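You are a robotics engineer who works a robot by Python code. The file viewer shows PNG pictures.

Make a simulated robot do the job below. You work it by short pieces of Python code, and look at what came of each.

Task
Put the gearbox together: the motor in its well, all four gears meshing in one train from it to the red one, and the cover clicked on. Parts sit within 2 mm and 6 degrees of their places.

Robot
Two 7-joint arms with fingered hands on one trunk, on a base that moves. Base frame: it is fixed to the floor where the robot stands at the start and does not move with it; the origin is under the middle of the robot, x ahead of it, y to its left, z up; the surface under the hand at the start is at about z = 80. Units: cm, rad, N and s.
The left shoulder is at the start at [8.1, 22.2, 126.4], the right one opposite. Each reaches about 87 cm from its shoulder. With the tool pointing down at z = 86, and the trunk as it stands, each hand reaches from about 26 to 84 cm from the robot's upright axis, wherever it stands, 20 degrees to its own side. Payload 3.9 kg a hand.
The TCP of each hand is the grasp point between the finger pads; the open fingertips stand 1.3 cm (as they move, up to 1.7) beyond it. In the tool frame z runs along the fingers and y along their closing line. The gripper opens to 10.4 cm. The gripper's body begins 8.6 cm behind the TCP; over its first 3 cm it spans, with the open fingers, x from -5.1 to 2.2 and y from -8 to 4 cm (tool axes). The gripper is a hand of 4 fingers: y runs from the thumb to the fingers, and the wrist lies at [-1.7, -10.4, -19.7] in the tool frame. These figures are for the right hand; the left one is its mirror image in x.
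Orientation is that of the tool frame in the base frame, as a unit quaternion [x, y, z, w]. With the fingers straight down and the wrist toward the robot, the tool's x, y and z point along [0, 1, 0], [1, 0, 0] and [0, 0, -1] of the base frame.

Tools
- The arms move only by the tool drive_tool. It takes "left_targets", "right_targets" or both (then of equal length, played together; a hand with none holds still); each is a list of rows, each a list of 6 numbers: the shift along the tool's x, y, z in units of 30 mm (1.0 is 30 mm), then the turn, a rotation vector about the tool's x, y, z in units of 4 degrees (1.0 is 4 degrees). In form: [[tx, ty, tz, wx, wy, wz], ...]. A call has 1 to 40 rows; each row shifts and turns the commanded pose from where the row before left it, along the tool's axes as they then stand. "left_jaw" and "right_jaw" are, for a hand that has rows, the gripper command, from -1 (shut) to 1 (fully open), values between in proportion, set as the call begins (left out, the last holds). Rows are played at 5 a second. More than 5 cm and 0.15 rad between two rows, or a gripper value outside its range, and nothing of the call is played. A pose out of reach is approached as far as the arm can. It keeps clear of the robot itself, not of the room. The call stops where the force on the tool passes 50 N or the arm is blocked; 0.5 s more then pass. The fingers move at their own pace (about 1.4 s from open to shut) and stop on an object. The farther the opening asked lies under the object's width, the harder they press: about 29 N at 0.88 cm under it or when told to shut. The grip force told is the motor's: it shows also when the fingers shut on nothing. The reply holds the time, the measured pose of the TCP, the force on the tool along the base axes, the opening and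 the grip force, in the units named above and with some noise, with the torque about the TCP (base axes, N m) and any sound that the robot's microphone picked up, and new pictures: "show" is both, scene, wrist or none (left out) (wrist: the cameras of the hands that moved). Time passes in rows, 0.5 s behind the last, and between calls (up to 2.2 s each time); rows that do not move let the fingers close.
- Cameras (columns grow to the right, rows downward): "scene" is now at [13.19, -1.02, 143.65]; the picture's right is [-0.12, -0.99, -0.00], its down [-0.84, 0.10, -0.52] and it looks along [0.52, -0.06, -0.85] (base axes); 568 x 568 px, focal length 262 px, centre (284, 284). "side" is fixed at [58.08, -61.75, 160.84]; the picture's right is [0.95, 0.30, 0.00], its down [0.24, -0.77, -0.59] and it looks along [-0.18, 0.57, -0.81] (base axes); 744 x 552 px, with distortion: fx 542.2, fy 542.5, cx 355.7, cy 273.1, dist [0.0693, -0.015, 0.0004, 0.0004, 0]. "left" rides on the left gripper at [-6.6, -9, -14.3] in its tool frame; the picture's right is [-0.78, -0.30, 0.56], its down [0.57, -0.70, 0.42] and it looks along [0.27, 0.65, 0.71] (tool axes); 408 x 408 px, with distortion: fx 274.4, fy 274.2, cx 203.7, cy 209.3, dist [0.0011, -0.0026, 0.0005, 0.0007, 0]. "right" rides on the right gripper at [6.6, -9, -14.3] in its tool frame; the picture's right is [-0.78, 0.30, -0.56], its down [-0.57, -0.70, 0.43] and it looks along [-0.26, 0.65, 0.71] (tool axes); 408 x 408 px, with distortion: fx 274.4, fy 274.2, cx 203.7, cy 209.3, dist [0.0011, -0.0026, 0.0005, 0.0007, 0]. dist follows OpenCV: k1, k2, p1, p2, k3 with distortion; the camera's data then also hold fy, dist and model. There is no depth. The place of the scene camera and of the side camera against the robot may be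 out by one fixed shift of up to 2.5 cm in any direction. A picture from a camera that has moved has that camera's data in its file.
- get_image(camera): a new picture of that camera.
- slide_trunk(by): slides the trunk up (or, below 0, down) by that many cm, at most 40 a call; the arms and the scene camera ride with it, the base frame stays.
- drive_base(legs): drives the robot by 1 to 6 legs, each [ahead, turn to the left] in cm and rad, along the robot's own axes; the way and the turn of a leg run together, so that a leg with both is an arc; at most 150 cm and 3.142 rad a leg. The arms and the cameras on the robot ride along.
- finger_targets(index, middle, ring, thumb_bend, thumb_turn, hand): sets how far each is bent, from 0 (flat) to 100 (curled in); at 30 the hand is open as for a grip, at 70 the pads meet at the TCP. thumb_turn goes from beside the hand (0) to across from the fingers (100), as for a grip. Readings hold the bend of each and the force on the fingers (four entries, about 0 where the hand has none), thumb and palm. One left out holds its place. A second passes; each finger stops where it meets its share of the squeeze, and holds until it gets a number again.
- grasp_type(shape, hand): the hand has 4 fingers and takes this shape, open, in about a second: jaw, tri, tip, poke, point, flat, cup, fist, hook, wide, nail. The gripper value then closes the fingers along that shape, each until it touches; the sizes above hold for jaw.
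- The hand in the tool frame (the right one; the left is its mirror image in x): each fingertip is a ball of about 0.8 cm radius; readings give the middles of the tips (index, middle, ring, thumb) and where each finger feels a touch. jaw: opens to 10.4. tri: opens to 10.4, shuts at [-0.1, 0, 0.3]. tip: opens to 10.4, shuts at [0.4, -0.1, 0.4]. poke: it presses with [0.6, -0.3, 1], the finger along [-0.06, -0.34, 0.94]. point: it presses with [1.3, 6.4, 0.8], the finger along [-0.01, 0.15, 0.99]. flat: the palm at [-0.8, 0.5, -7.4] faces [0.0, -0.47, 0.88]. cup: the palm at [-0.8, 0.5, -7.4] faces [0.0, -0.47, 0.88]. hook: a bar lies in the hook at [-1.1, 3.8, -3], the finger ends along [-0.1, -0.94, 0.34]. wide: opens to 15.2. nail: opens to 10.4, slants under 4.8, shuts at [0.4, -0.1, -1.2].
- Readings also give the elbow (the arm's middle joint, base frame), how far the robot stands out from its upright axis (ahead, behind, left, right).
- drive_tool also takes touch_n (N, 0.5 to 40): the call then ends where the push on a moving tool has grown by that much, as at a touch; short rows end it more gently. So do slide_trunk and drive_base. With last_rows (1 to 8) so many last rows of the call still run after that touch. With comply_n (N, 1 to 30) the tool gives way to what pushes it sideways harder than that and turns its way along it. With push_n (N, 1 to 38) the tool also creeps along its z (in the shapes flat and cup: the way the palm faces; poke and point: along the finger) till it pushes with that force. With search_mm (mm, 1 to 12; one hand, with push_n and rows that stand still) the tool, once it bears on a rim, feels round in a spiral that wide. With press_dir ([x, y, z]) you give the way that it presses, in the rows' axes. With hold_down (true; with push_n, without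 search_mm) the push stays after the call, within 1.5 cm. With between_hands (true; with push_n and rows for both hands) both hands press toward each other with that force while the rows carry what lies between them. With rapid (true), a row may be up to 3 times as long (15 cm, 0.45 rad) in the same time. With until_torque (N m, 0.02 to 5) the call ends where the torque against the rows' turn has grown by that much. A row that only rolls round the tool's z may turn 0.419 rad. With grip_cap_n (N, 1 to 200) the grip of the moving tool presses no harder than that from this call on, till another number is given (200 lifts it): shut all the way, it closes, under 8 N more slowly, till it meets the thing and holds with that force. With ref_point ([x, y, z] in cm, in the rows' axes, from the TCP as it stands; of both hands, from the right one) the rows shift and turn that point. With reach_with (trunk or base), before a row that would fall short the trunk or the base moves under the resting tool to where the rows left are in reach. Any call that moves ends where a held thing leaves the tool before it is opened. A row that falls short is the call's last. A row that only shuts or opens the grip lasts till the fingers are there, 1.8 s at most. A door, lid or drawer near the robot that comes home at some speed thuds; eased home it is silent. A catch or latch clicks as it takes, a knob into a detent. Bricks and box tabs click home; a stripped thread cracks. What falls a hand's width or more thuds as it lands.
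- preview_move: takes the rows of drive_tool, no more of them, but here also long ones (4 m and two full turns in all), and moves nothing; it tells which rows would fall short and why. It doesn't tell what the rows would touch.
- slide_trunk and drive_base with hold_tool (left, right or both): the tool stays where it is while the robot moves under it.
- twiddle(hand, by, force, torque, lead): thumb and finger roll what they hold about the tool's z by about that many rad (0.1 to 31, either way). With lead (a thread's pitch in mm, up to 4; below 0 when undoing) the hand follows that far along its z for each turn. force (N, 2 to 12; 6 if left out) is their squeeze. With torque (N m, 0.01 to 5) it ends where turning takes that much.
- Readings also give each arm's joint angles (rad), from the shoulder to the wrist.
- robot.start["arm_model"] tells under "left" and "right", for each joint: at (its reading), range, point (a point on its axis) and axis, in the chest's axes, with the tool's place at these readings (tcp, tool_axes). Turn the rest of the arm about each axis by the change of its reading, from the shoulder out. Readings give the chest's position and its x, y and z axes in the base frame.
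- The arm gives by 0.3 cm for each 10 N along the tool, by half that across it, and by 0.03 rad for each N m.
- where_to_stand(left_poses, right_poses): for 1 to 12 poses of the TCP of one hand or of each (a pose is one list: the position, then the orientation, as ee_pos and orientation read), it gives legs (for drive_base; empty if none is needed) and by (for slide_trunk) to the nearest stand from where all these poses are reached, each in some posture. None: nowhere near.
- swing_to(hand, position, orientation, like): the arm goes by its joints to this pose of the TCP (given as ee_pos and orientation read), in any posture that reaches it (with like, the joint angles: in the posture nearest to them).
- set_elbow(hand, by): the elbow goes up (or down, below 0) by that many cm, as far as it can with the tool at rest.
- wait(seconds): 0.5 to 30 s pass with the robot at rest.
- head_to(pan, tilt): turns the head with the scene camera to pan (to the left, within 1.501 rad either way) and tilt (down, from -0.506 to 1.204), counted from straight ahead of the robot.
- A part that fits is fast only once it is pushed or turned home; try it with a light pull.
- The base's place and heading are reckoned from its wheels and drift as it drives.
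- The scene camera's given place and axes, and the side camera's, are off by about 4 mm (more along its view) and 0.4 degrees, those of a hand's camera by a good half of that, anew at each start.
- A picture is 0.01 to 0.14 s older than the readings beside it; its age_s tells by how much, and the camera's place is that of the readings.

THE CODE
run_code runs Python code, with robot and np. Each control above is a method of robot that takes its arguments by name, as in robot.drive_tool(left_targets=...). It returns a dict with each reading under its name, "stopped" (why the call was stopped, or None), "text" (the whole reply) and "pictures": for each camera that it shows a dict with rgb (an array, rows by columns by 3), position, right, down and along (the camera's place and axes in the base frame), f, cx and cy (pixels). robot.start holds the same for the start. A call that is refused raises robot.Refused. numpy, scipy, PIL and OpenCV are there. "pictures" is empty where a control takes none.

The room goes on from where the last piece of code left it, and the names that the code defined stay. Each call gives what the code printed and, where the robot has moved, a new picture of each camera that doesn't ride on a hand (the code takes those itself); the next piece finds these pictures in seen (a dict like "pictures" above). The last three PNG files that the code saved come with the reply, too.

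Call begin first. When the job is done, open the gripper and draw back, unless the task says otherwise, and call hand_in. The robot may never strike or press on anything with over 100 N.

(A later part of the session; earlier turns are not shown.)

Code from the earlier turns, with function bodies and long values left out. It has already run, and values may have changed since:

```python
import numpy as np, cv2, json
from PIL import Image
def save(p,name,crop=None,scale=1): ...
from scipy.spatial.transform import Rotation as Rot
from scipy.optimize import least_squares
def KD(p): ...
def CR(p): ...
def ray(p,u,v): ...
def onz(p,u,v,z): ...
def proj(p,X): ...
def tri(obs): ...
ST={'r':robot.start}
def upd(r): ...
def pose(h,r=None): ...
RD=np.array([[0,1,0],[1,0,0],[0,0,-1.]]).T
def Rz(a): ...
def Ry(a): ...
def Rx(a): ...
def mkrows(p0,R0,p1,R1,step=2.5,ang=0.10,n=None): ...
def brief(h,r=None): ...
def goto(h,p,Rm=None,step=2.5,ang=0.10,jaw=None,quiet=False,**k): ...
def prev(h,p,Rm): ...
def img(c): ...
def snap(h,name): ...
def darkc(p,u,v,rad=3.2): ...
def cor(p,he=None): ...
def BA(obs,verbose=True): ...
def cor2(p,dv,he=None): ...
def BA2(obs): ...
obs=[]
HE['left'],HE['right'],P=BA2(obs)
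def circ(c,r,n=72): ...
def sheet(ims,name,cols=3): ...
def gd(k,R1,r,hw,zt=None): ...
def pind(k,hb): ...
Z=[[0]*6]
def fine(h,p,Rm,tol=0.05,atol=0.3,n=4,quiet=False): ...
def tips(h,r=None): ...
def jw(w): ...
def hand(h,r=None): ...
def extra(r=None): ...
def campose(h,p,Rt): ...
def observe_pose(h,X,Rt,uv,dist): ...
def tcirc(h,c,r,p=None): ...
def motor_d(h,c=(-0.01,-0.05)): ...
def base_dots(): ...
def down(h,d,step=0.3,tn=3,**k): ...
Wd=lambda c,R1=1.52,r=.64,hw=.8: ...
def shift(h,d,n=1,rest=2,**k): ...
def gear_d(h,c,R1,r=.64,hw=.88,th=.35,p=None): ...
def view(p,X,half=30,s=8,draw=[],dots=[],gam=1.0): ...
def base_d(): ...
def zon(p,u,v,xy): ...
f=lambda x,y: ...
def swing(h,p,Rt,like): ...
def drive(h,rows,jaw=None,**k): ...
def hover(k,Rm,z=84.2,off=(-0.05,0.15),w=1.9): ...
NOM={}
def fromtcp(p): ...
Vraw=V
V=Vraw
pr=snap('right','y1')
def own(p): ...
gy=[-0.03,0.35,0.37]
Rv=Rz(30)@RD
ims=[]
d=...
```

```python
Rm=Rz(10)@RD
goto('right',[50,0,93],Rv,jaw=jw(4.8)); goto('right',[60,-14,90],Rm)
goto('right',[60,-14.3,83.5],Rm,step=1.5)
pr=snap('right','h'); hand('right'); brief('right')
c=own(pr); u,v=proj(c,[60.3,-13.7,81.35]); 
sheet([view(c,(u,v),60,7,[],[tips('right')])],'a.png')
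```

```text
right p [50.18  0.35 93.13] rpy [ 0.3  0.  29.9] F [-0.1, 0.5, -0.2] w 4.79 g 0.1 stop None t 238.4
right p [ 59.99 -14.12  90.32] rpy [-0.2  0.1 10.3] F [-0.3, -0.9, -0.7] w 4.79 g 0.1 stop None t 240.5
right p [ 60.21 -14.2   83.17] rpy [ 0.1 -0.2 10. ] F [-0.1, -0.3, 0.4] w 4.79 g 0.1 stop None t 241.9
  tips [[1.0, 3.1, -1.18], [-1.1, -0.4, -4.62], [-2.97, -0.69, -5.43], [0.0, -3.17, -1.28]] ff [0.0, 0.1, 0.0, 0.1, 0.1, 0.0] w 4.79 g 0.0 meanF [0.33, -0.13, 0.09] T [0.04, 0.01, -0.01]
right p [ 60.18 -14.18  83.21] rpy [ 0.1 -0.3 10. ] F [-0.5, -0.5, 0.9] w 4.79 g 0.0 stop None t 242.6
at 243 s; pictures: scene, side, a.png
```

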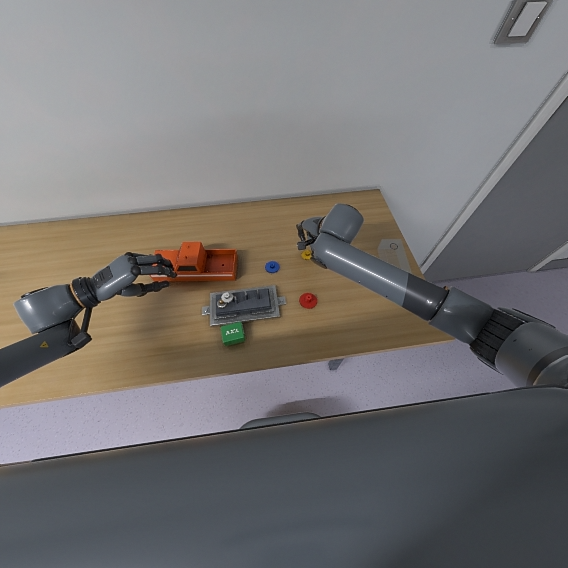

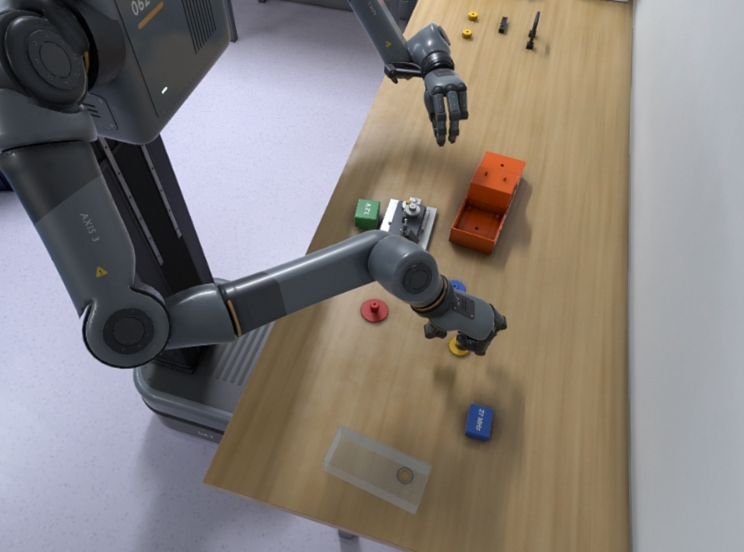

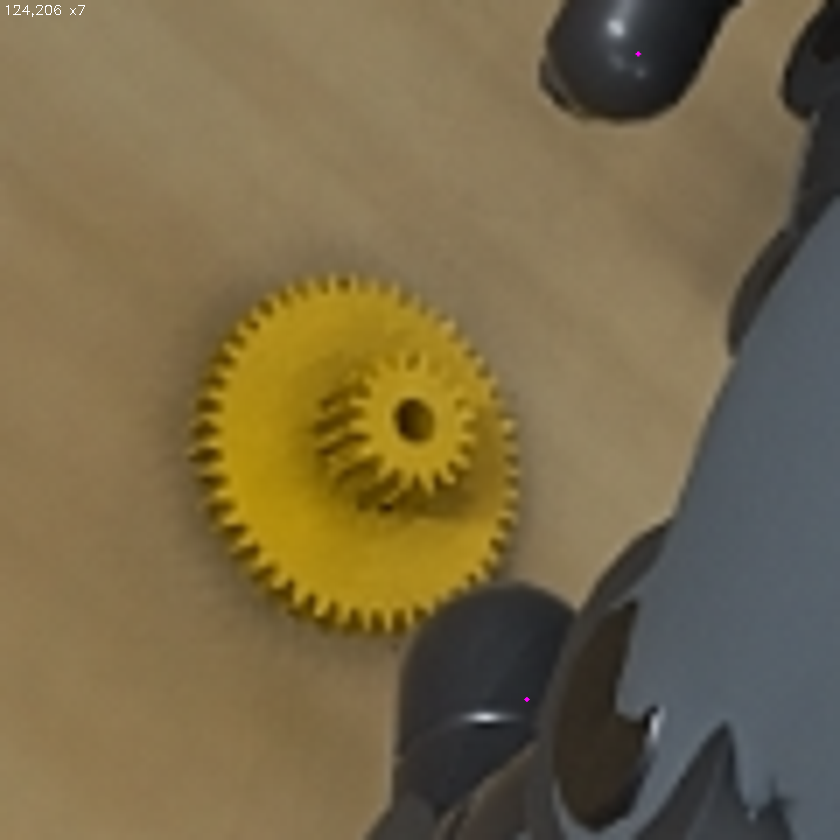

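```python
c=own(V['h'])
tt=lambda t:c['tp']+c['tR']@np.array(t)
for t,uv in [((1.02,3.17,.36),(113+614/7,205+120/7)),((-1.08,3.03,.47),(113+768/7,205+232/7)),((.76,1.72,.37),(196.2,237.4)),((-1.08,1.68,.38),(218,252.3)),((1,3.1,-1.18),(124+617/7,206+52/7)),((0,-3.17,-1.28),(124+498/7,206+680/7))]:
    print(proj(c,tt(t))-uv)
def own(p):
    q=fromtcp(p)
    if p['hand']=='right': q['cx']=q['cx']-2.0; q['cy']=q['cy']-0.7
    return q
c=own(V['h']); Xh=onz(c,124+414/7,206+420/7,81.3); print(Xh, onz(cor(V['h']),124+414/7,206+420/7,81.3))
off=np.array([0.48,-0.05,0]); t=np.array([Xh[0],Xh[1],0])-Rm@off
p0,R0=pose('right')
r=drive('right',mkrows(p0,R0,t+[0,0,80.6],Rm,0.5),touch_n=2); brief('right')
pr=snap('right','h'); hand('right'); brief('right')
c=own(pr); 
sheet([view(c,Xh,60,7,[],[tips('right'),Xh])],'a.png')
```

```text
[ 2.009 -0.491]
[0.568 1.311]
[3.114 1.707]
[1.306 1.413]
[3.041 0.273]
[4.135 2.773]
[ 60.323 -13.791  81.3  ] [ 60.409 -13.612  81.3  ]
right p [ 60.54 -14.32  80.34] rpy [ 0.2  0.1 10. ] F [-0.3, -0.4, -0.4] w 4.79 g 0.1 stop None t 244.2
  tips [[1.0, 3.1, -1.18], [-1.1, -0.4, -4.62], [-2.97, -0.69, -5.43], [0.0, -3.17, -1.28]] ff [0.0, 0.0, 0.0, 0.1, 0.0, 0.0] w 4.79 g 0.1 meanF [-0.04, 0.18, -0.17] T [-0.04, -0.02, 0.01]
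right p [ 60.5  -14.32  80.35] rpy [ 0.2  0.1 10. ] F [-0.4, -0.6, 0.7] w 4.79 g 0.1 stop None t 244.9
at 245 s; pictures: scene, side, a.png
```

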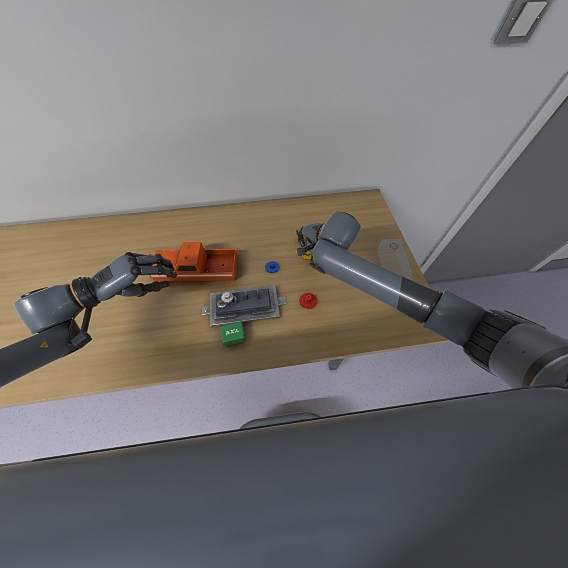

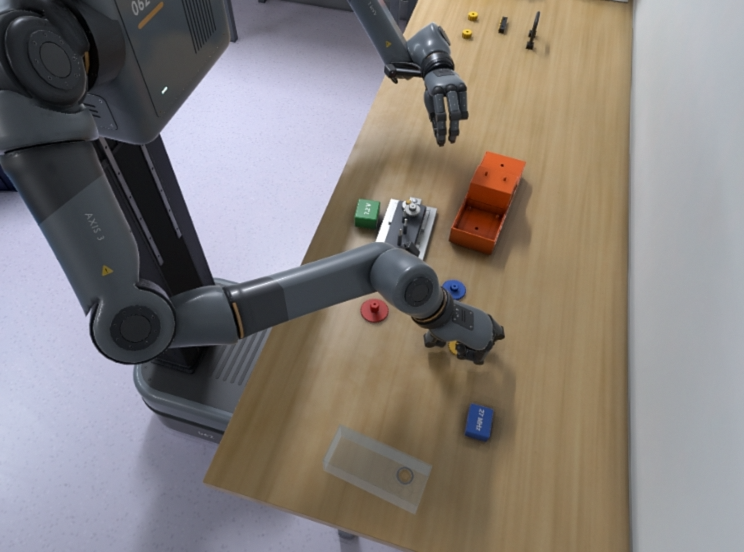

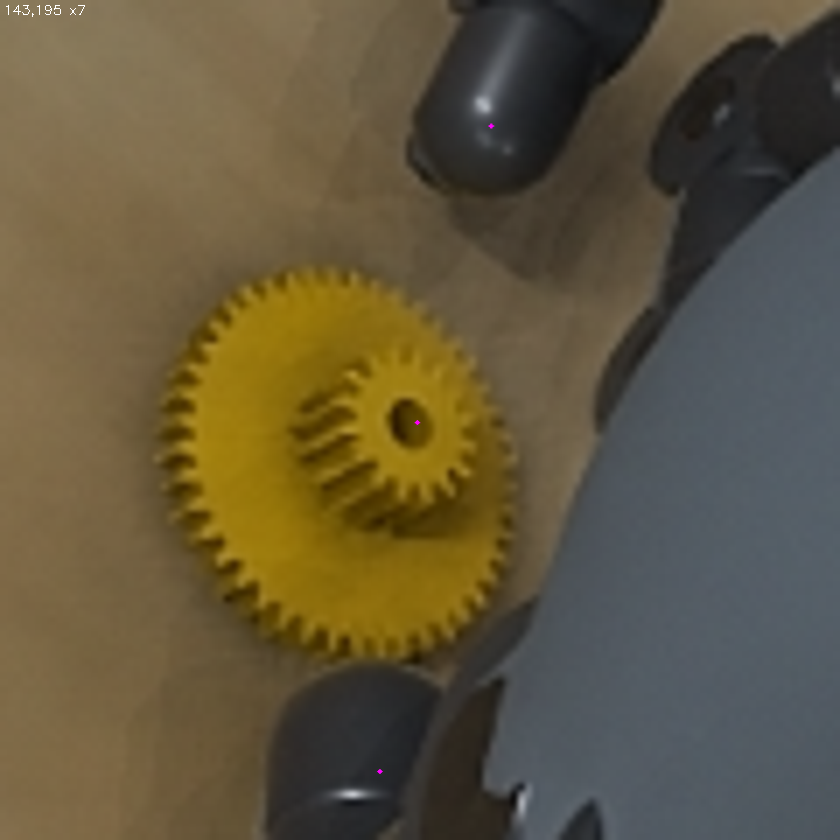

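```python
r=down('right',0.9,step=0.1,tn=1.5); hand('right'); extra()
r=drive('right',Z*3,push_n=3); brief('right'); hand('right'); extra()
r=drive('right',Z*5,-1,grip_cap_n=5,push_n=3); brief('right'); hand('right'); extra()
pr0=snap('right','y2'); hand('right')
r=down('right',-0.8,step=0.4,tn=None); hand('right'); extra()
pr=snap('right','y3'); hand('right')
upd(robot.wait(seconds=4)); pr2=snap('right','y4'); hand('right'); extra(); brief('right')
sheet([view(own(p),(200,257),48,5,[],[]) for p in (pr0,pr,pr2)],'a.png')
```

```text
right p [ 60.28 -14.11  79.76] rpy [ 0.2  0.1 10. ] F [0.0, -0.1, -0.2] w 4.79 g 0.0 stop None t 247.0
  tips [[1.0, 3.1, -1.18], [-1.1, -0.4, -4.62], [-2.97, -0.69, -5.43], [0.0, -3.17, -1.28]] ff [0.1, 0.0, 0.0, 0.1, 0.0, 0.0] w 4.79 g 0.0 meanF None T [-0.01, -0.02, 0.01]
right p [ 60.35 -14.13  79.62] rpy [ 0.2 -0.  10. ] F [-0.6, -1.1, 4.5] w 4.8 g 0.2 stop None t 247.8
  tips [[0.95, 3.01, -1.24], [-1.1, -0.4, -4.62], [-2.97, -0.69, -5.43], [-0.05, -3.3, -1.26]] ff [1.1, 0.1, 0.0, 0.0, 3.5, 0.0] w 4.8 g 0.2 meanF [0.24, -0.54, 1.32] T [0.05, 0.05, 0.05]
  > right_touch: [[1.3, 2.57, -0.46], -, -, [0.58, -2.86, -0.37]]
right p [ 60.48 -14.2   79.62] rpy [ 0.2 -0.  10. ] F [-1.2, -0.4, 4.8] w 2.84 g 4.7 stop None t 249.3
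  tips [[0.9, 1.98, -1.21], [-1.11, -0.32, -4.86], [-2.98, -0.62, -5.67], [0.03, -2.36, -1.23]] ff [5.9, 0.0, 0.0, 0.0, 7.4, 0.0] w 2.84 g 4.7 meanF [0.24, -0.08, 3.02] T [0.0, 0.0, -0.01]
  > right_touch: [[0.77, 1.49, -0.79], -, -, [-0.03, -1.8, -0.76]]
  tips [[0.9, 1.98, -1.21], [-1.09, -0.25, -5.4], [-3.07, -0.61, -6.23], [0.03, -2.36, -1.23]] ff [6.4, 0.0, 0.0, 0.1, 7.7, 0.0] w 2.79 g 5.0 meanF [-0.95, -0.36, 4.92] T [0.01, 0.0, 0.04]
right p [ 60.39 -14.25  80.13] rpy [ 0.   0.2 10. ] F [0.1, -0.9, 0.6] w 2.71 g 5.1 stop None t 250.8
  tips [[0.9, 1.92, -1.13], [-1.08, -0.22, -5.55], [-3.01, -0.51, -6.28], [0.09, -2.34, -1.26]] ff [4.6, 0.0, 0.1, 0.0, 4.5, 0.0] w 2.71 g 5.1 meanF None T [-0.05, -0.04, 0.02]
  > right_touch: [[0.73, 1.59, -0.41], -, -, [-0.21, -1.64, -0.47]]
  tips [[0.9, 1.92, -1.13], [-1.08, -0.22, -5.55], [-3.01, -0.51, -6.28], [0.09, -2.34, -1.26]] ff [4.5, 0.0, 0.0, 0.0, 4.5, 0.0] w 2.71 g 4.8 meanF [0.35, 0.22, 0.11] T [-0.01, -0.03, 0.0]
  tips [[0.8, 2.03, -1.22], [-1.08, -0.22, -5.55], [-3.01, -0.51, -6.28], [-0.05, -2.42, -1.37]] ff [5.7, 0.0, 0.1, 0.0, 5.8, 0.1] w 2.76 g 5.0 meanF [-0.01, -0.17, -0.21] T [0.0, 0.0, 0.0]
  > right_touch: [[0.59, 1.53, -0.48], -, -, [-0.11, -1.79, -0.54]]
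right p [ 60.41 -14.24  80.13] rpy [ 0.2  0.1 10. ] F [-1.1, 1.5, -0.1] w 2.76 g 5.0 stop None t 256.2
at 256 s; pictures: scene, side, a.png
```

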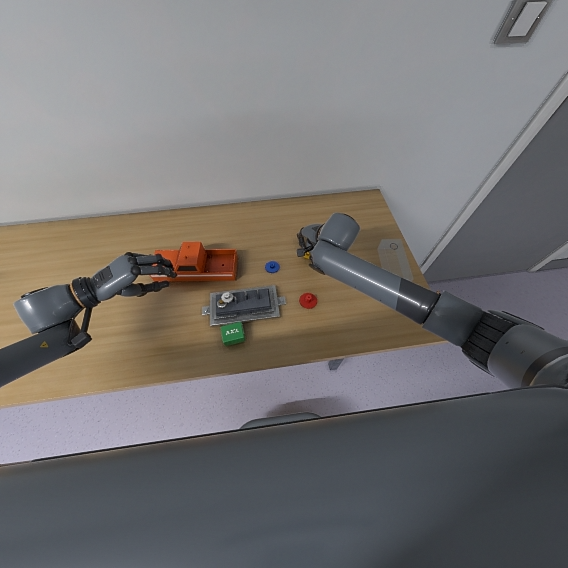

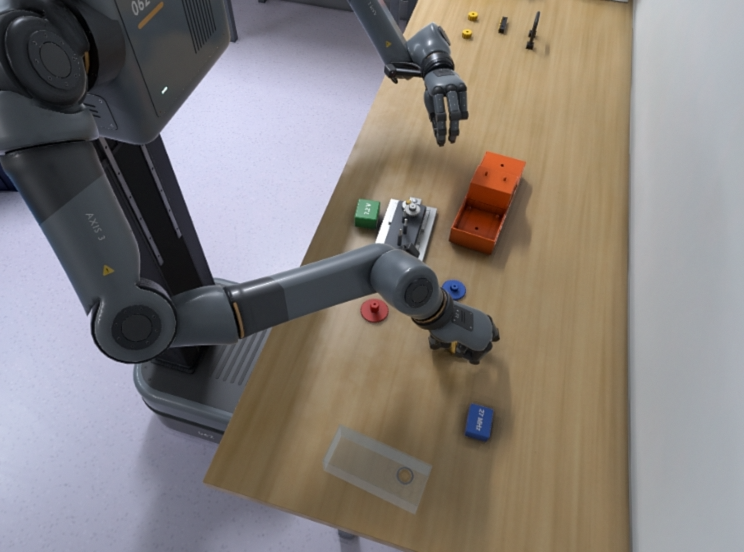

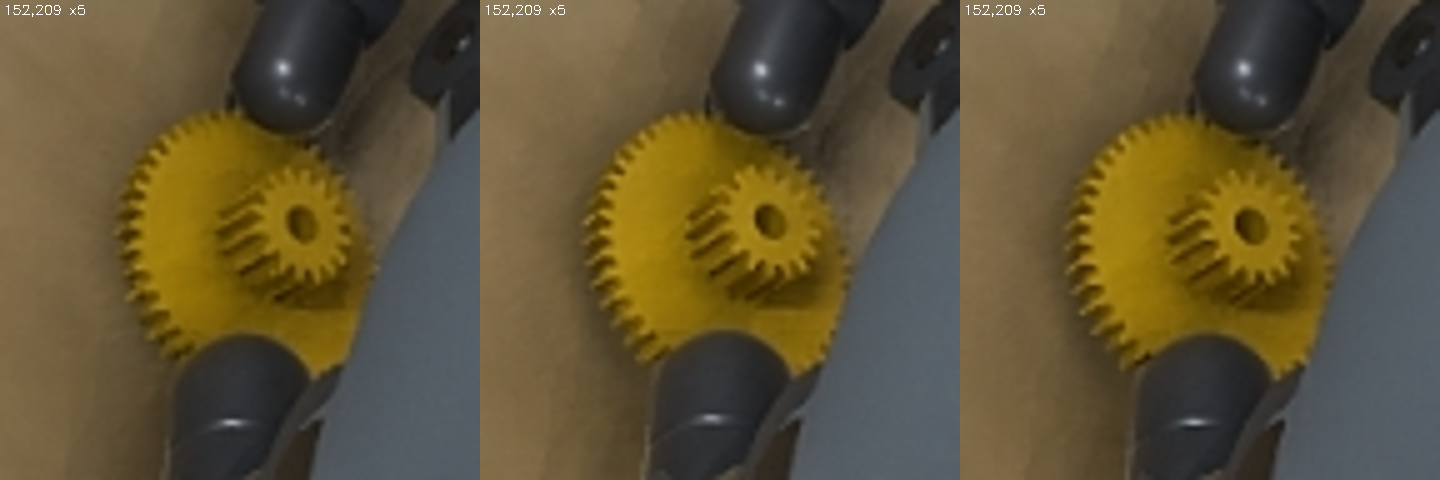

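```python
r=down('right',-3,step=0.8,tn=None); r=down('right',-7,step=1.5,tn=None); hand('right')
Rm=RD.copy()
gy=np.array([0.4,-0.2,-1.72])
PT={k:P[k]+[-0.1,-0.1,0] for k in('p1','p2','p3','p4')}
t=np.array([*PT['p2'][:2],0])-Rm@np.array([gy[0],gy[1],0])
goto('right',t+[0,0,90.3],Rm,step=1.5); goto('right',t+[0,0,88],Rm,step=0.8); fine('right',t+[0,0,87.0],Rm,tol=0.1,atol=0.6,n=2)
pr=snap('right','y5'); pl=snap('left','y5l'); brief('right'); hand('right'); extra(); print(ST['r']['right_joint angles'])
def gear_d(h,c,R1,r=.64,hw=.9,th=.4,p=None): 
    c=np.array(c,float); return [tcirc(h,c,r,p),tcirc(h,c+[0,0,hw],R1,p),tcirc(h,c+[0,0,hw+th],R1,p)]
X=P['p2']
sheet([view(own(pr),X,50,7,gear_d('right',gy,1.88),base_dots(),0.8),view(cor(pl),X+[0,0,.5],40,9,gear_d('right',gy,1.88),base_dots(),0.8),view(own(pr),X,50,7,gam=.8),view(cor(pl),X+[0,0,.5],40,9,gam=.8)],'a.png',2)
```

```text
right p [ 60.41 -14.2   83.22] rpy [ 0.   0.2 10. ] F [0.1, 0.8, -0.1] w 2.76 g 4.7 stop None t 257.4
right p [ 60.3  -14.22  90.06] rpy [ 0.2  0.1 10. ] F [0.5, 0.9, -0.3] w 2.76 g 5.0 stop None t 258.9
  tips [[0.8, 2.03, -1.22], [-1.08, -0.22, -5.55], [-3.01, -0.51, -6.28], [-0.05, -2.42, -1.37]] ff [5.5, 0.0, 0.1, 0.0, 5.7, 0.2] w 2.76 g 5.0 meanF None T [-0.01, 0.04, 0.01]
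right p [45.32  7.4  90.38] rpy [-0.2 -0.2  0.2] F [0.3, 1.0, 0.4] w 2.73 g 4.9 stop None t 263.0
right p [45.36  7.22 88.02] rpy [-0.2 -0.2  0.2] F [0.3, -0.6, 0.0] w 2.73 g 4.4 stop None t 263.9
right p [45.08  7.19 86.93] rpy [0.3 0.3 0.2] F [-0.2, 0.0, -0.6] w 2.73 g 5.3 stop None t 265.5
right p [45.08  7.2  86.95] rpy [0.3 0.3 0.1] F [0.1, 0.6, -0.4] w 2.72 g 5.4 stop None t 266.9
  tips [[0.91, 1.99, -1.1], [-1.08, -0.22, -5.55], [-3.01, -0.51, -6.28], [0.04, -2.34, -1.29]] ff [4.4, 0.0, 0.0, 0.1, 4.2, 0.1] w 2.72 g 5.4 meanF [0.09, -0.01, 0.02] T [0.01, 0.0, -0.01]
  > right_touch: [[0.47, 1.61, -0.49], -, -, [-0.17, -1.7, -0.5]]
[0.414, 0.237, -1.152, 1.824, -0.143, -1.552, 1.279]
at 267 s; pictures: scene, side, a.png
```

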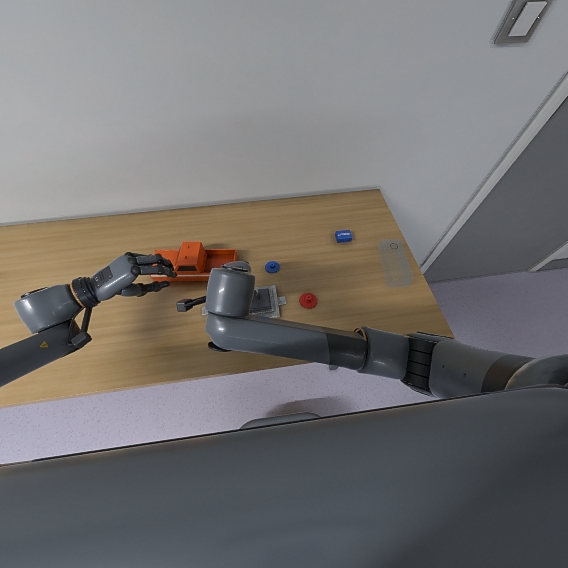

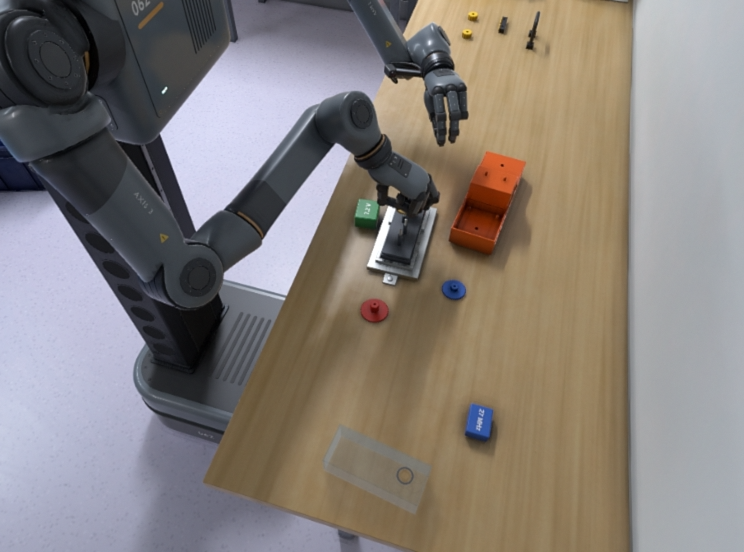

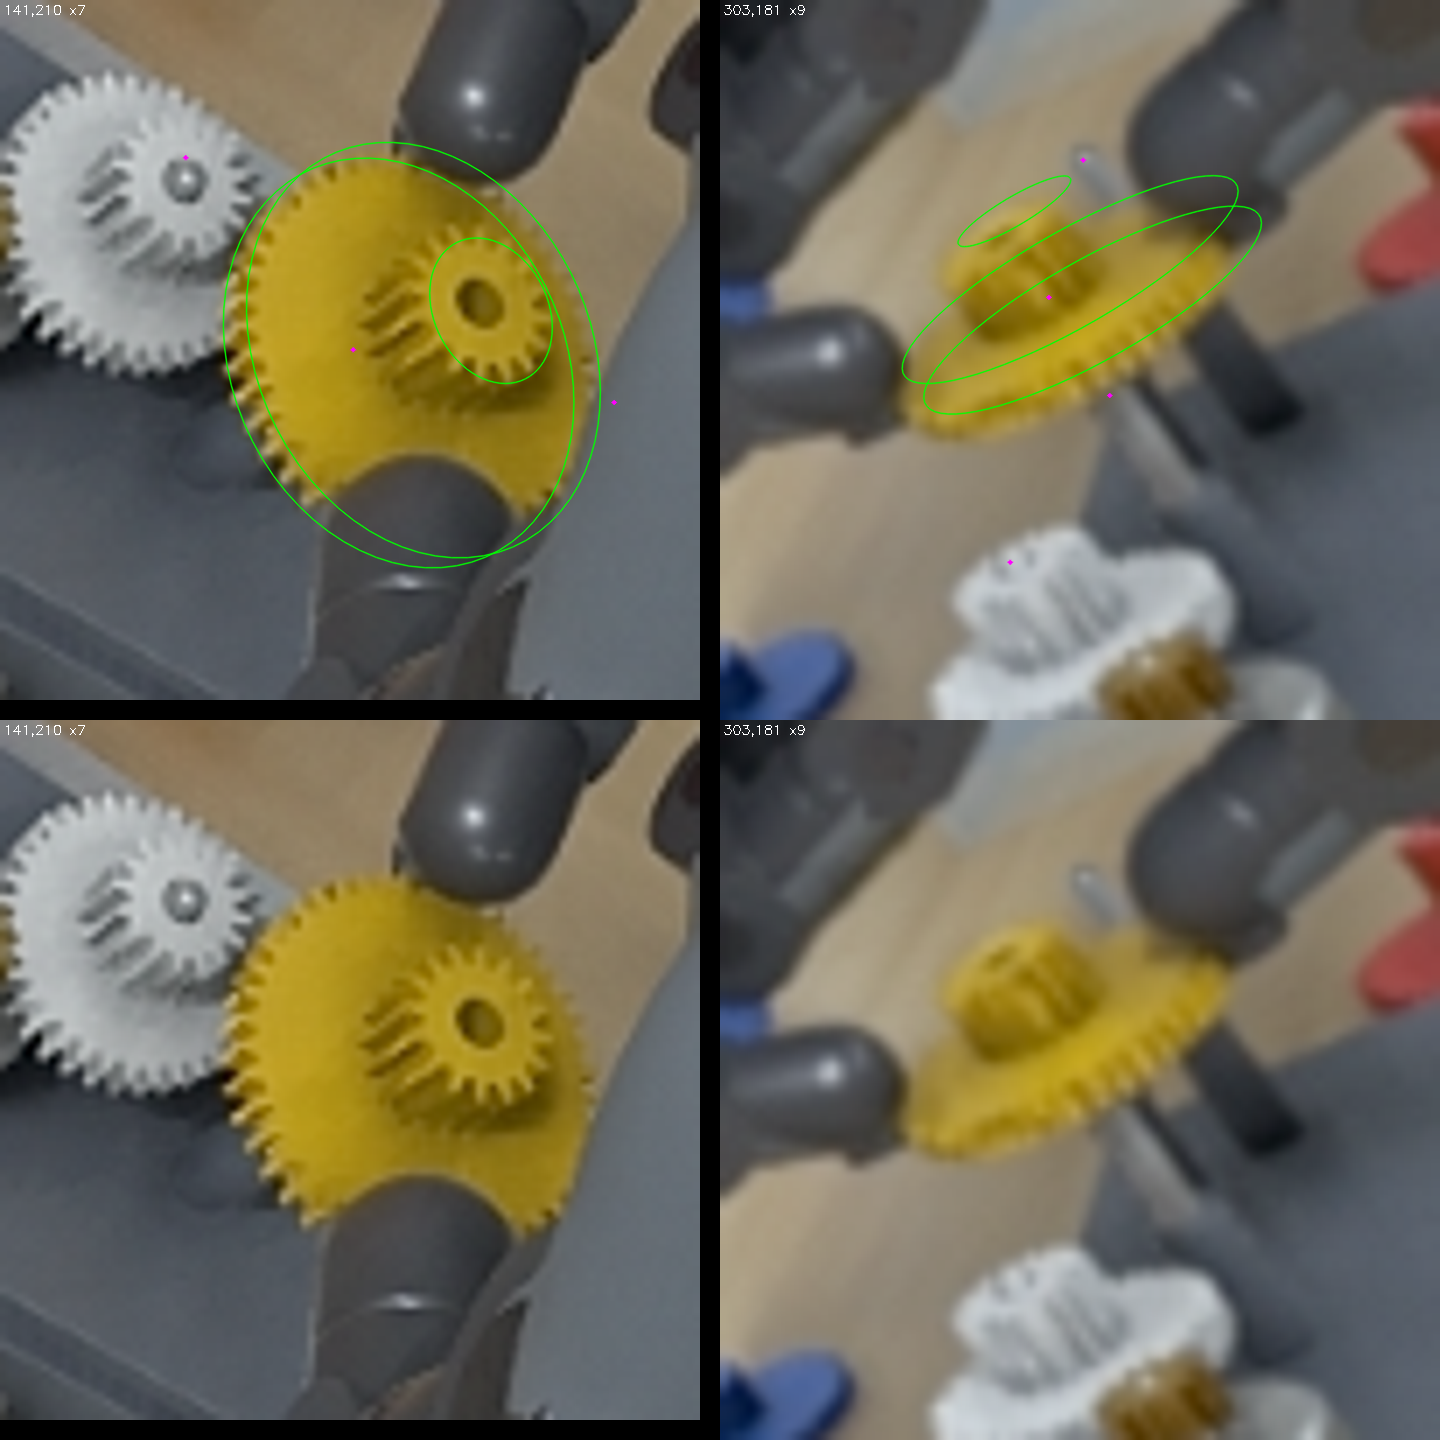

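```python
def anchor(c,pairs):
    # small rotation of the camera so that landmarks match
    def mk(w):
        q=dict(c); Cm=Rot.from_rotvec(w[:3]).as_matrix()@CR(c); q['right'],q['down'],q['along']=Cm; q['position']=np.array(c['position'])+w[3:]; return q
    s=least_squares(lambda w:np.r_[np.concatenate([(proj(mk(w),X)-uv)/0.3 for X,uv in pairs]),w[:3]/0.005,w[3:]/0.15],np.zeros(6))
    print('anchor',s.x,'res px',s.fun[:-6]*0.3); return mk(s.x)
def cmask(p,col,box,s=4):
    x0,y0,x1,y1=box; a=np.array(Image.fromarray(np.asarray(p['rgb']).astype(np.uint8)).crop(box).resize(((x1-x0)*s,(y1-y0)*s),Image.BICUBIC)).astype(float)+3
    R_,G_,B_=a[...,0],a[...,1],a[...,2]
    if col=='Y': m=(B_/R_<0.36)&(G_/R_>0.66)
    if col=='B': m=(R_/B_<0.55)&(B_>18)
    if col=='Rr': m=(G_/R_<0.5)&(B_/R_<0.5)&(B_/G_>0.6)
    m=cv2.morphologyEx(m.astype(np.uint8),cv2.MORPH_CLOSE,cv2.getStructuringElement(cv2.MORPH_ELLIPSE,(11,11)))
    cs,_=cv2.findContours(m,cv2.RETR_EXTERNAL,cv2.CHAIN_APPROX_NONE); cc=max(cs,key=cv2.contourArea)[:,0,:]
    return ((cc+0.5)/s+[x0,y0])[::4]
def gmodel(x,R1,rh,H):
    Rg=Rot.from_rotvec([x[3],x[4],0]).as_matrix(); c=x[:3]   # c: bottom centre
    f=lambda z,r:c+circ([0,0,z],r,48)@Rg.T
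    return [f(0,R1),f(0.4,R1),f(0.4,rh),f(H,rh)],c+Rg@[0,0,H]
def sdist(c,M,pts):
    d=[]
    for a,b in((0,1),(2,3)):
        h=cv2.convexHull(np.vstack([proj(c,M[a]),proj(c,M[b])]).astype(np.float64).astype(np.float32),returnPoints=False)[:,0]
        Q=np.vstack([proj(c,M[a]),proj(c,M[b])])[h]; E=np.roll(Q,-1,0)-Q; Ln=np.linalg.norm(E,axis=1); k=Ln>1e-4; Q=Q[k];E=E[k]/Ln[k,None]
        N=np.c_[E[:,1],-E[:,0]]; 
        if np.mean(np.sum(N*(Q-Q.mean(0)),1))<0: N=-N
        d.append(np.max(pts@N.T-np.sum(N*Q,1),1))
    return np.minimum(*d)
def fitgear(cams,col,c0,R1,rh,H,holes,occ,name='a.png'):
    data=[]
    for c in cams:
        u,v=proj(c,np.array(c0)+[0,0,.5]); hb=int(R1*22); pts=cmask(c,col,(int(u-hb),int(v-hb),int(u+hb),int(v+hb)))
        keep=np.ones(len(pts),bool)
        for Xo,ro in occ:
            dist=np.dot(Xo-c['position'],c['along']); keep&=np.linalg.norm(pts-proj(c,Xo),axis=1)>ro*274/dist
        data.append(pts[keep])
    def f(x):
        M,top=gmodel(x,R1+x[5],rh+x[5],H); r=[sdist(c,M,pts)/0.6/np.sqrt(3) for c,pts in zip(cams,data)]
        r+=[(proj(c,top)-h)/0.2 for c,h in zip(cams,holes) if h is not None]
        return np.concatenate(r+[[x[5]/0.05]])
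    s=least_squares(f,np.r_[c0,0,0,0],loss='cauchy',f_scale=1.0,x_scale=[1,1,1,.5,.5,1],diff_step=None)
    x=s.x; M,top=gmodel(x,R1+x[5],rh+x[5],H); ax=(top-x[:3])/H
    print('bottom',x[:3],'axis',ax,'tilt deg',np.degrees(np.arccos(ax[2])),'dr',x[5])
    ims=[]
    for c,pts in zip(cams,data):
        u,v=proj(c,top); a=view(c,(u,v),50,7,M,[top],0.8)
        for q in (pts-[int(round(u-50)),int(round(v-50))])*7: cv2.circle(a,(int(q[0]),int(q[1])),1,(255,0,0),-1)
        ims.append(a)
    sheet(ims,name); return x[:3],ax
P1t=np.array([*P['p1'][:2],85.93])
cr=anchor(cor(V['y5']),[(P1t,(141+184/7,210+181/7))]); cl=anchor(cor(V['y5l']),[(P1t,(303+293/9,181+561/9)),(P['p4'],(303+363/9,181+160/9))])
T=tips('right'); tp,tR=pose('right')
occ=[(T[0],1.0),(T[3],1.15),(T[3]+tR@[0,-1,-.3],1.15)]
gb,ax=fitgear([cr,cl],'Y',tp+tR@(gy+[0,0,1.3]),1.85,.6,1.3,[(141+480/7,210+303/7),(303+283/9,181+237/9)],occ)
print('pin',P['p2'],'bottom in tool',tR.T@(gb-tp))
```

```text
anchor [-0.002 -0.001 -0.     0.1    0.019  0.06 ] res px [ 0.013 -0.028]
anchor [-0.001  0.     0.001 -0.005  0.101 -0.046] res px [ 0.022  0.218 -0.037 -0.233]
bottom [45.226  7.676 87.139] axis [0.003 0.017 1.   ] tilt deg 0.977211969941342 dr -0.11473394601208066
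pin [45.166  7.727 86.458] bottom in tool [ 0.477  0.146 -0.187]
at 267 s; pictures: a.png
```

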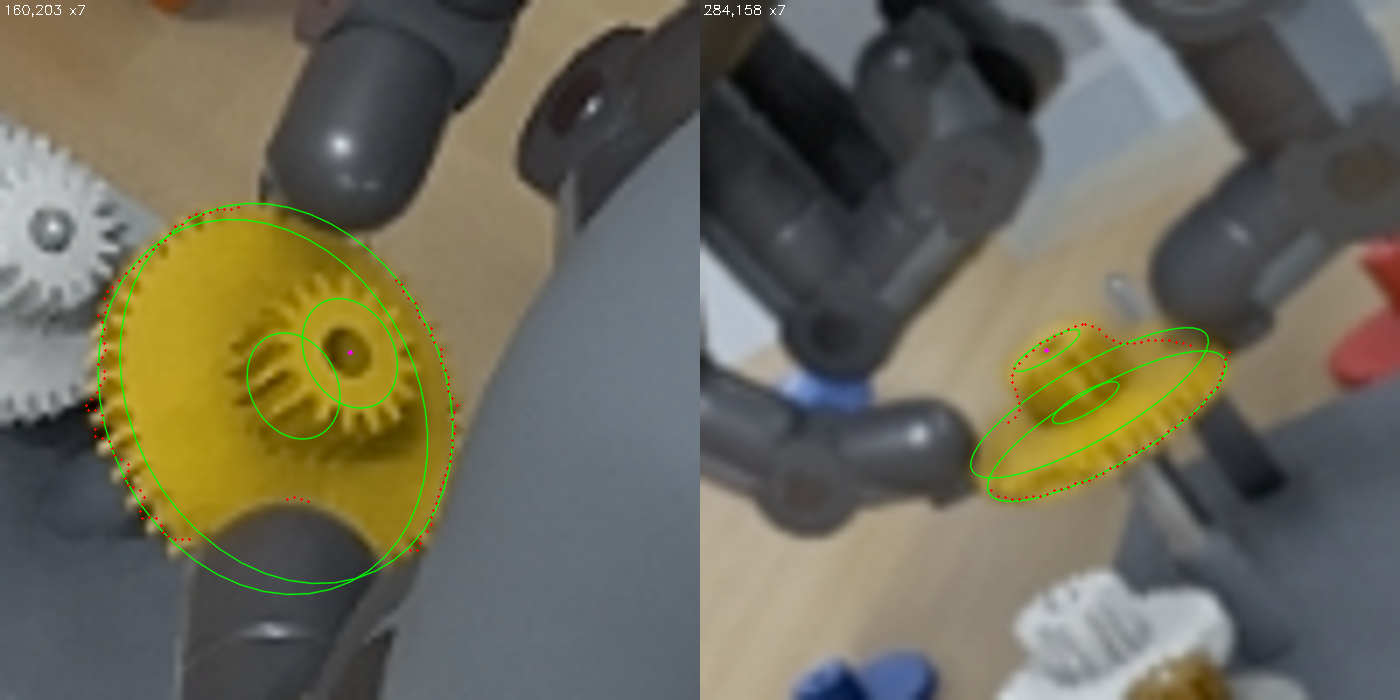

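```python
r=down('right',1.1,step=0.1,tn=1.8); hand('right'); extra()
pr=snap('right','y6'); pl=snap('left','y6l'); brief('right'); hand('right')
sheet([view(own(pr),X,50,7,gam=.8),view(cor(pl),X+[0,0,.5],40,9,gam=.8)],'a.png',2)
```

```text
right p [45.23  7.21 85.94] rpy [0.2 0.4 0.2] F [0.1, 2.0, -0.1] w 2.73 g 5.1 stop None t 269.4
  tips [[0.91, 1.99, -1.1], [-1.08, -0.22, -5.55], [-3.01, -0.51, -6.28], [0.04, -2.34, -1.29]] ff [4.8, 0.0, 0.0, 0.1, 4.7, 0.0] w 2.73 g 5.1 meanF None T [0.03, 0.03, 0.03]
  > right_touch: [[0.53, 1.67, -0.55], -, -, [-0.24, -1.79, -0.65]]
right p [45.23  7.21 85.95] rpy [0.3 0.3 0.2] F [0.7, 1.6, -0.5] w 2.73 g 5.3 stop None t 270.8
  tips [[0.91, 1.99, -1.1], [-1.08, -0.22, -5.55], [-3.01, -0.51, -6.28], [0.04, -2.34, -1.29]] ff [4.7, 0.0, 0.0, 0.0, 4.5, 0.0] w 2.73 g 5.3 meanF [0.17, 1.28, 0.35] T [0.02, 0.0, 0.03]
at 271 s; pictures: scene, side, a.png
```

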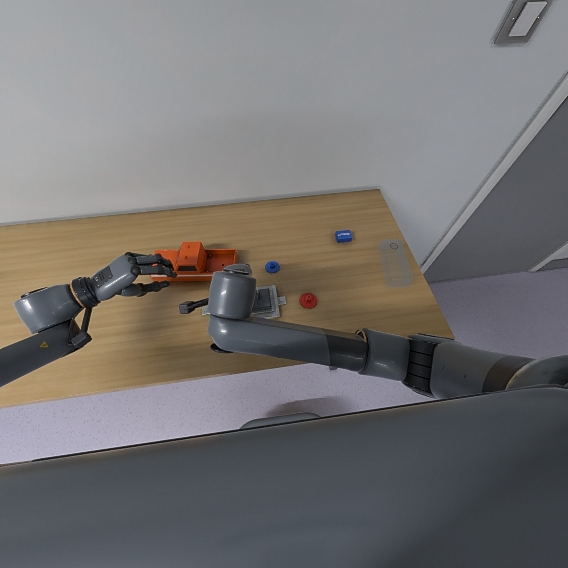

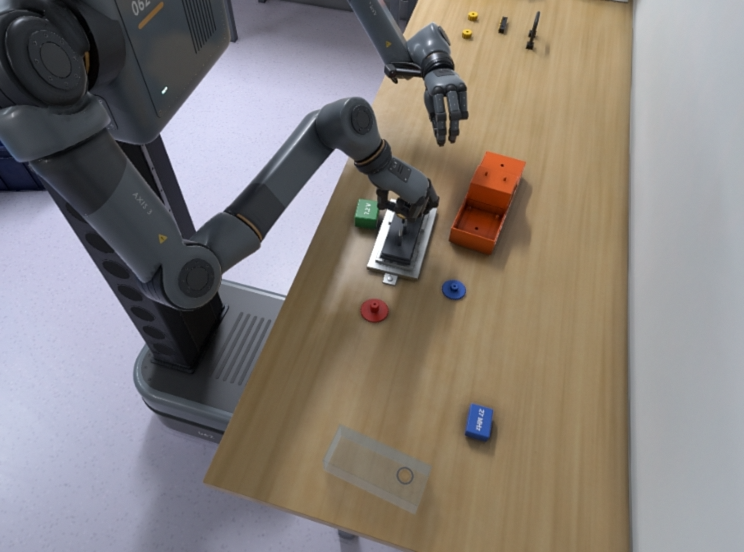

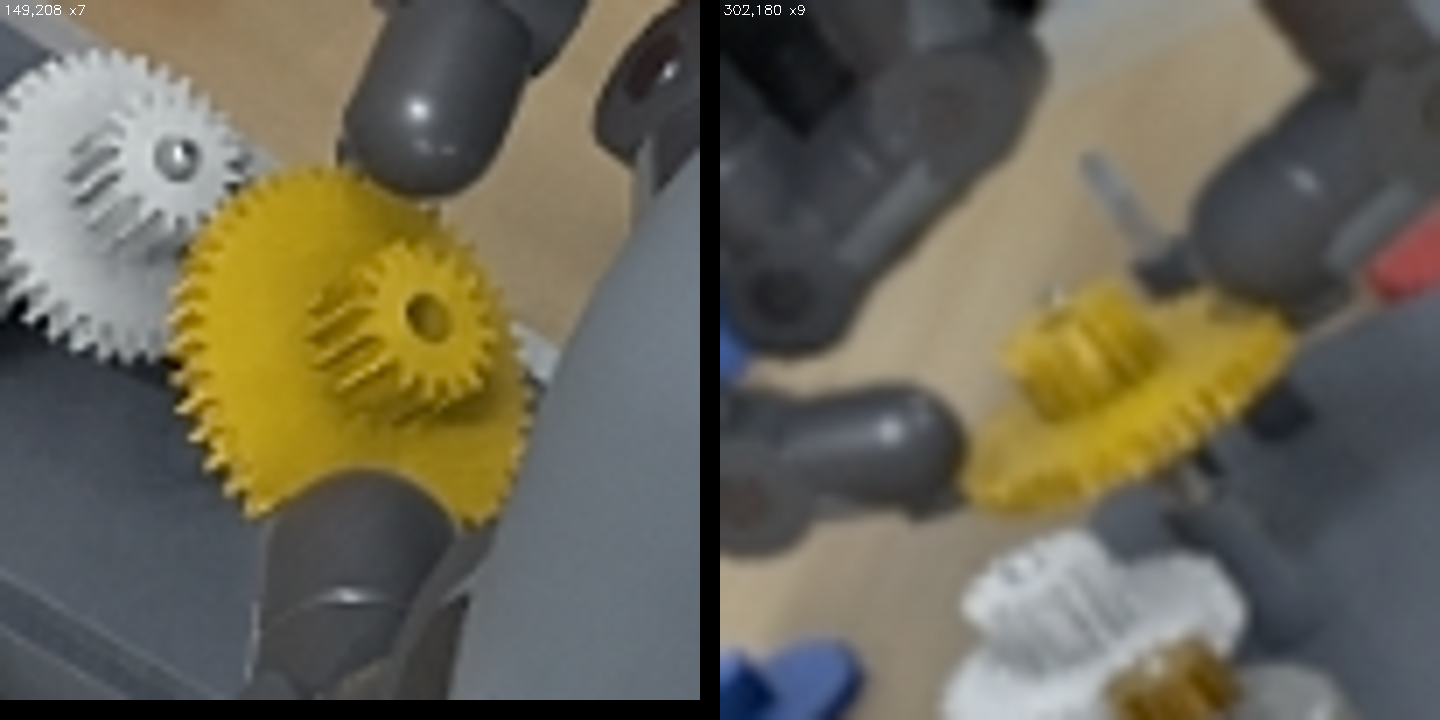

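```python
shift('right',[0,0.08,-0.1],2); hand('right')
r=down('right',1.2,step=0.08,tn=1.8); hand('right'); extra()
pr=snap('right','y7'); pl=snap('left','y7l'); brief('right'); hand('right')
sheet([view(own(pr),X,50,7,gam=.8),view(cor(pl),X+[0,0,.5],40,9,gam=.8)],'a.png',2)
```

```text
right p [45.11  7.08 85.86] rpy [0.3 0.3 0.2] F [-0.3, 0.3, 0.6] w 2.73 g 5.0 stop None t 271.7
  tips [[0.91, 1.99, -1.1], [-1.08, -0.22, -5.55], [-3.01, -0.51, -6.28], [0.04, -2.34, -1.29]] ff [4.4, 0.0, 0.0, 0.0, 4.6, 0.0] w 2.73 g 5.0 meanF [-0.27, 0.28, -0.22] T [0.03, -0.01, -0.01]
right p [45.03  7.25 84.8 ] rpy [0.3 0.3 0.2] F [-0.7, 0.2, 0.6] w 2.76 g 4.6 stop stopped in row 15 (right hand): the force on the tool changed by as much as was asked; the commanded pose now lies on the row's line, as far along as the tool got t 275.5
  tips [[0.89, 2.0, -1.19], [-1.08, -0.22, -5.55], [-3.01, -0.51, -6.28], [0.0, -2.47, -1.24]] ff [5.3, 0.1, 0.0, 0.0, 4.9, 0.0] w 2.76 g 4.6 meanF None T [0.03, -0.01, 0.0]
  > right_touch: [[0.54, 1.5, -0.5], -, -, [-0.2, -1.82, -0.61]]
  > stopped in row 15 (right hand): the force on the tool changed by as much as was asked; the commanded pose now lies on the row's line, as far along as the tool got
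right p [45.11  7.23 84.77] rpy [0.3 0.3 0.2] F [0.2, 0.8, 0.5] w 2.76 g 4.6 stop None t 276.9
  tips [[0.89, 2.0, -1.19], [-1.08, -0.22, -5.55], [-3.01, -0.51, -6.28], [0.0, -2.47, -1.24]] ff [5.3, 0.0, 0.0, 0.0, 4.9, 0.0] w 2.76 g 4.6 meanF [0.24, 0.85, 0.9] T [0.0, 0.0, 0.03]
at 277 s; pictures: scene, side, a.png
```

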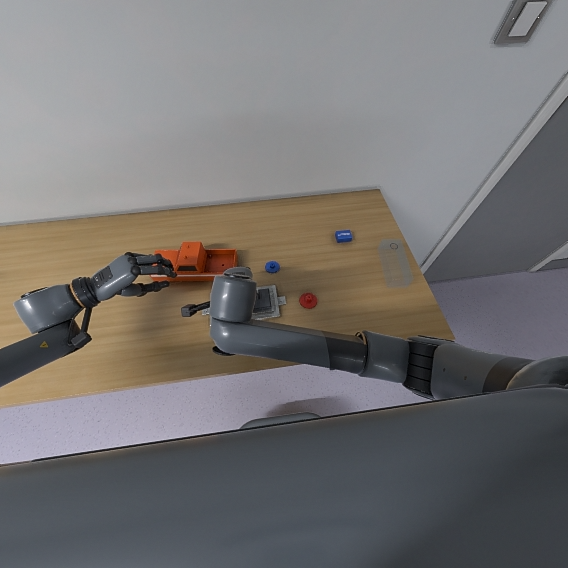

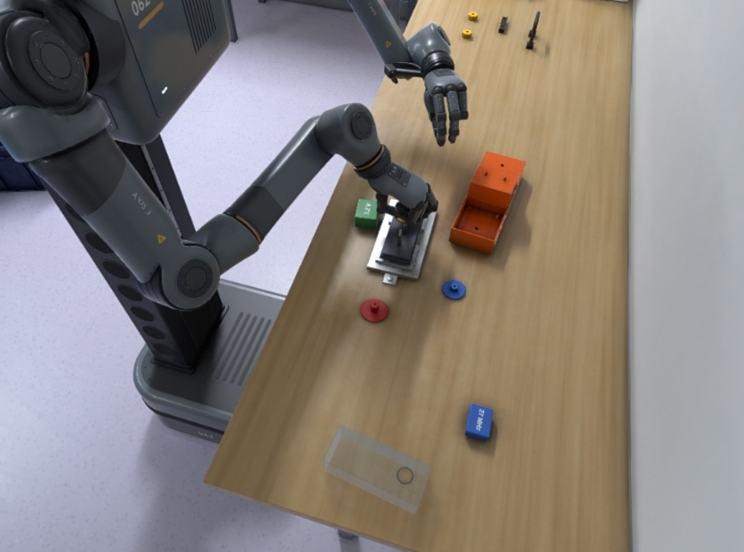

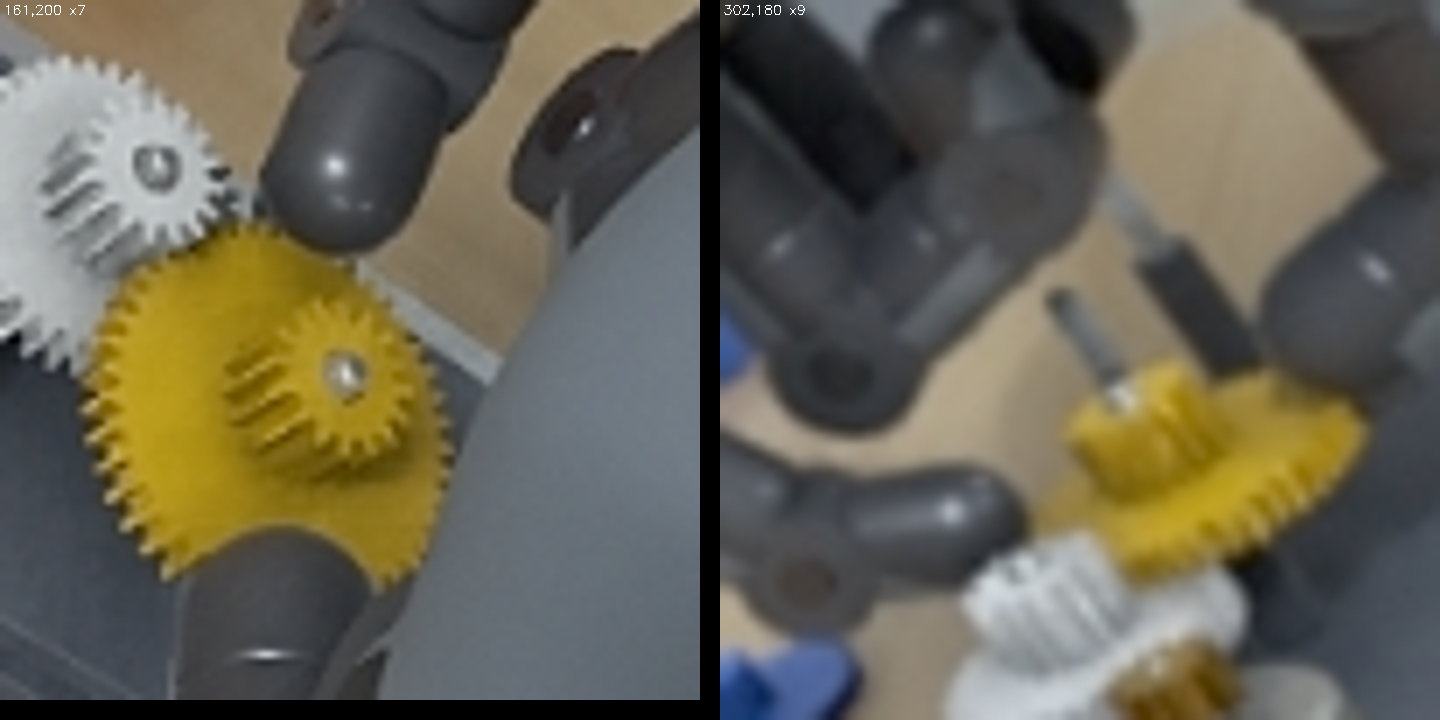

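```python
r=drive('right',Z*4,jw(4.8)); hand('right'); brief('right')
r=down('right',-2,step=0.4,tn=None); r=down('right',-3,step=1,tn=None)
pr=snap('right','y8'); pl=snap('left','y8l')
sheet([view(own(pr),X,45,8,gam=.8),view(cor(pl),X,40,9,gam=.8)],'a.png',2)
Rm=Rz(5)@RD
t=np.array([P['B'][0]-0.1,P['B'][1]-0.1,0])-Rm@off
goto('right',t+[0,0,90],Rm,jaw=jw(5.3)); goto('right',t+[0,0,83.3],Rm,step=1.5)
pr=snap('right','h'); hand('right'); brief('right')
c=own(pr); u,v=proj(c,P['B']+[-.1,-.1,0]); u2,v2=darkc(c,u,v,5); Xh=onz(c,u2,v2,81.3); print(u,v,u2,v2,Xh)
sheet([view(c,(u,v),60,7,[],[tips('right'),Xh])],'b.png')
```

```text
tips [[1.04, 3.1, -1.19], [-1.14, -0.36, -4.62], [-2.96, -0.71, -5.37], [0.05, -3.29, -1.25]] ff [0.1, 0.1, 0.1, 0.0, 0.0, 0.0] w 4.78 g 0.1 meanF [0.07, 0.18, 0.05] T [0.04, 0.0, 0.03]
right p [45.11  7.21 84.75] rpy [0.3 0.3 0.2] F [0.6, -0.5, 0.0] w 4.78 g 0.1 stop None t 278.6
right p [45.1   7.2  86.84] rpy [0.3 0.3 0.2] F [0.1, -0.3, -0.1] w 4.78 g 0.0 stop None t 280.0
right p [45.14  7.3  89.83] rpy [0.4 0.4 0.2] F [0.2, -0.3, 0.7] w 4.78 g 0.1 stop None t 281.1
right p [57.57 -3.   90.05] rpy [0.  0.3 4.8] F [0.0, 0.1, 0.4] w 5.31 g 0.0 stop None t 284.3
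right p [57.16 -3.36 83.33] rpy [-0.  -0.2  5.1] F [0.6, 0.7, 0.0] w 5.31 g 0.0 stop None t 285.8
  tips [[0.97, 3.25, -0.83], [-1.14, -0.36, -4.62], [-2.96, -0.71, -5.37], [0.04, -3.48, -0.98]] ff [0.1, 0.0, 0.0, 0.0, 0.0, 0.0] w 5.31 g 0.0 meanF [0.25, 0.04, 0.06] T [0.01, -0.01, 0.0]
right p [57.17 -3.38 83.28] rpy [-0.1 -0.2  5.2] F [0.8, 0.2, 0.5] w 5.31 g 0.0 stop None t 286.5
179.06680562873578 264.4932309860382 178.7495220052445 266.3139317964984 [57.149 -2.76  81.3  ]
at 286 s; pictures: scene, side, a.png, b.png
```

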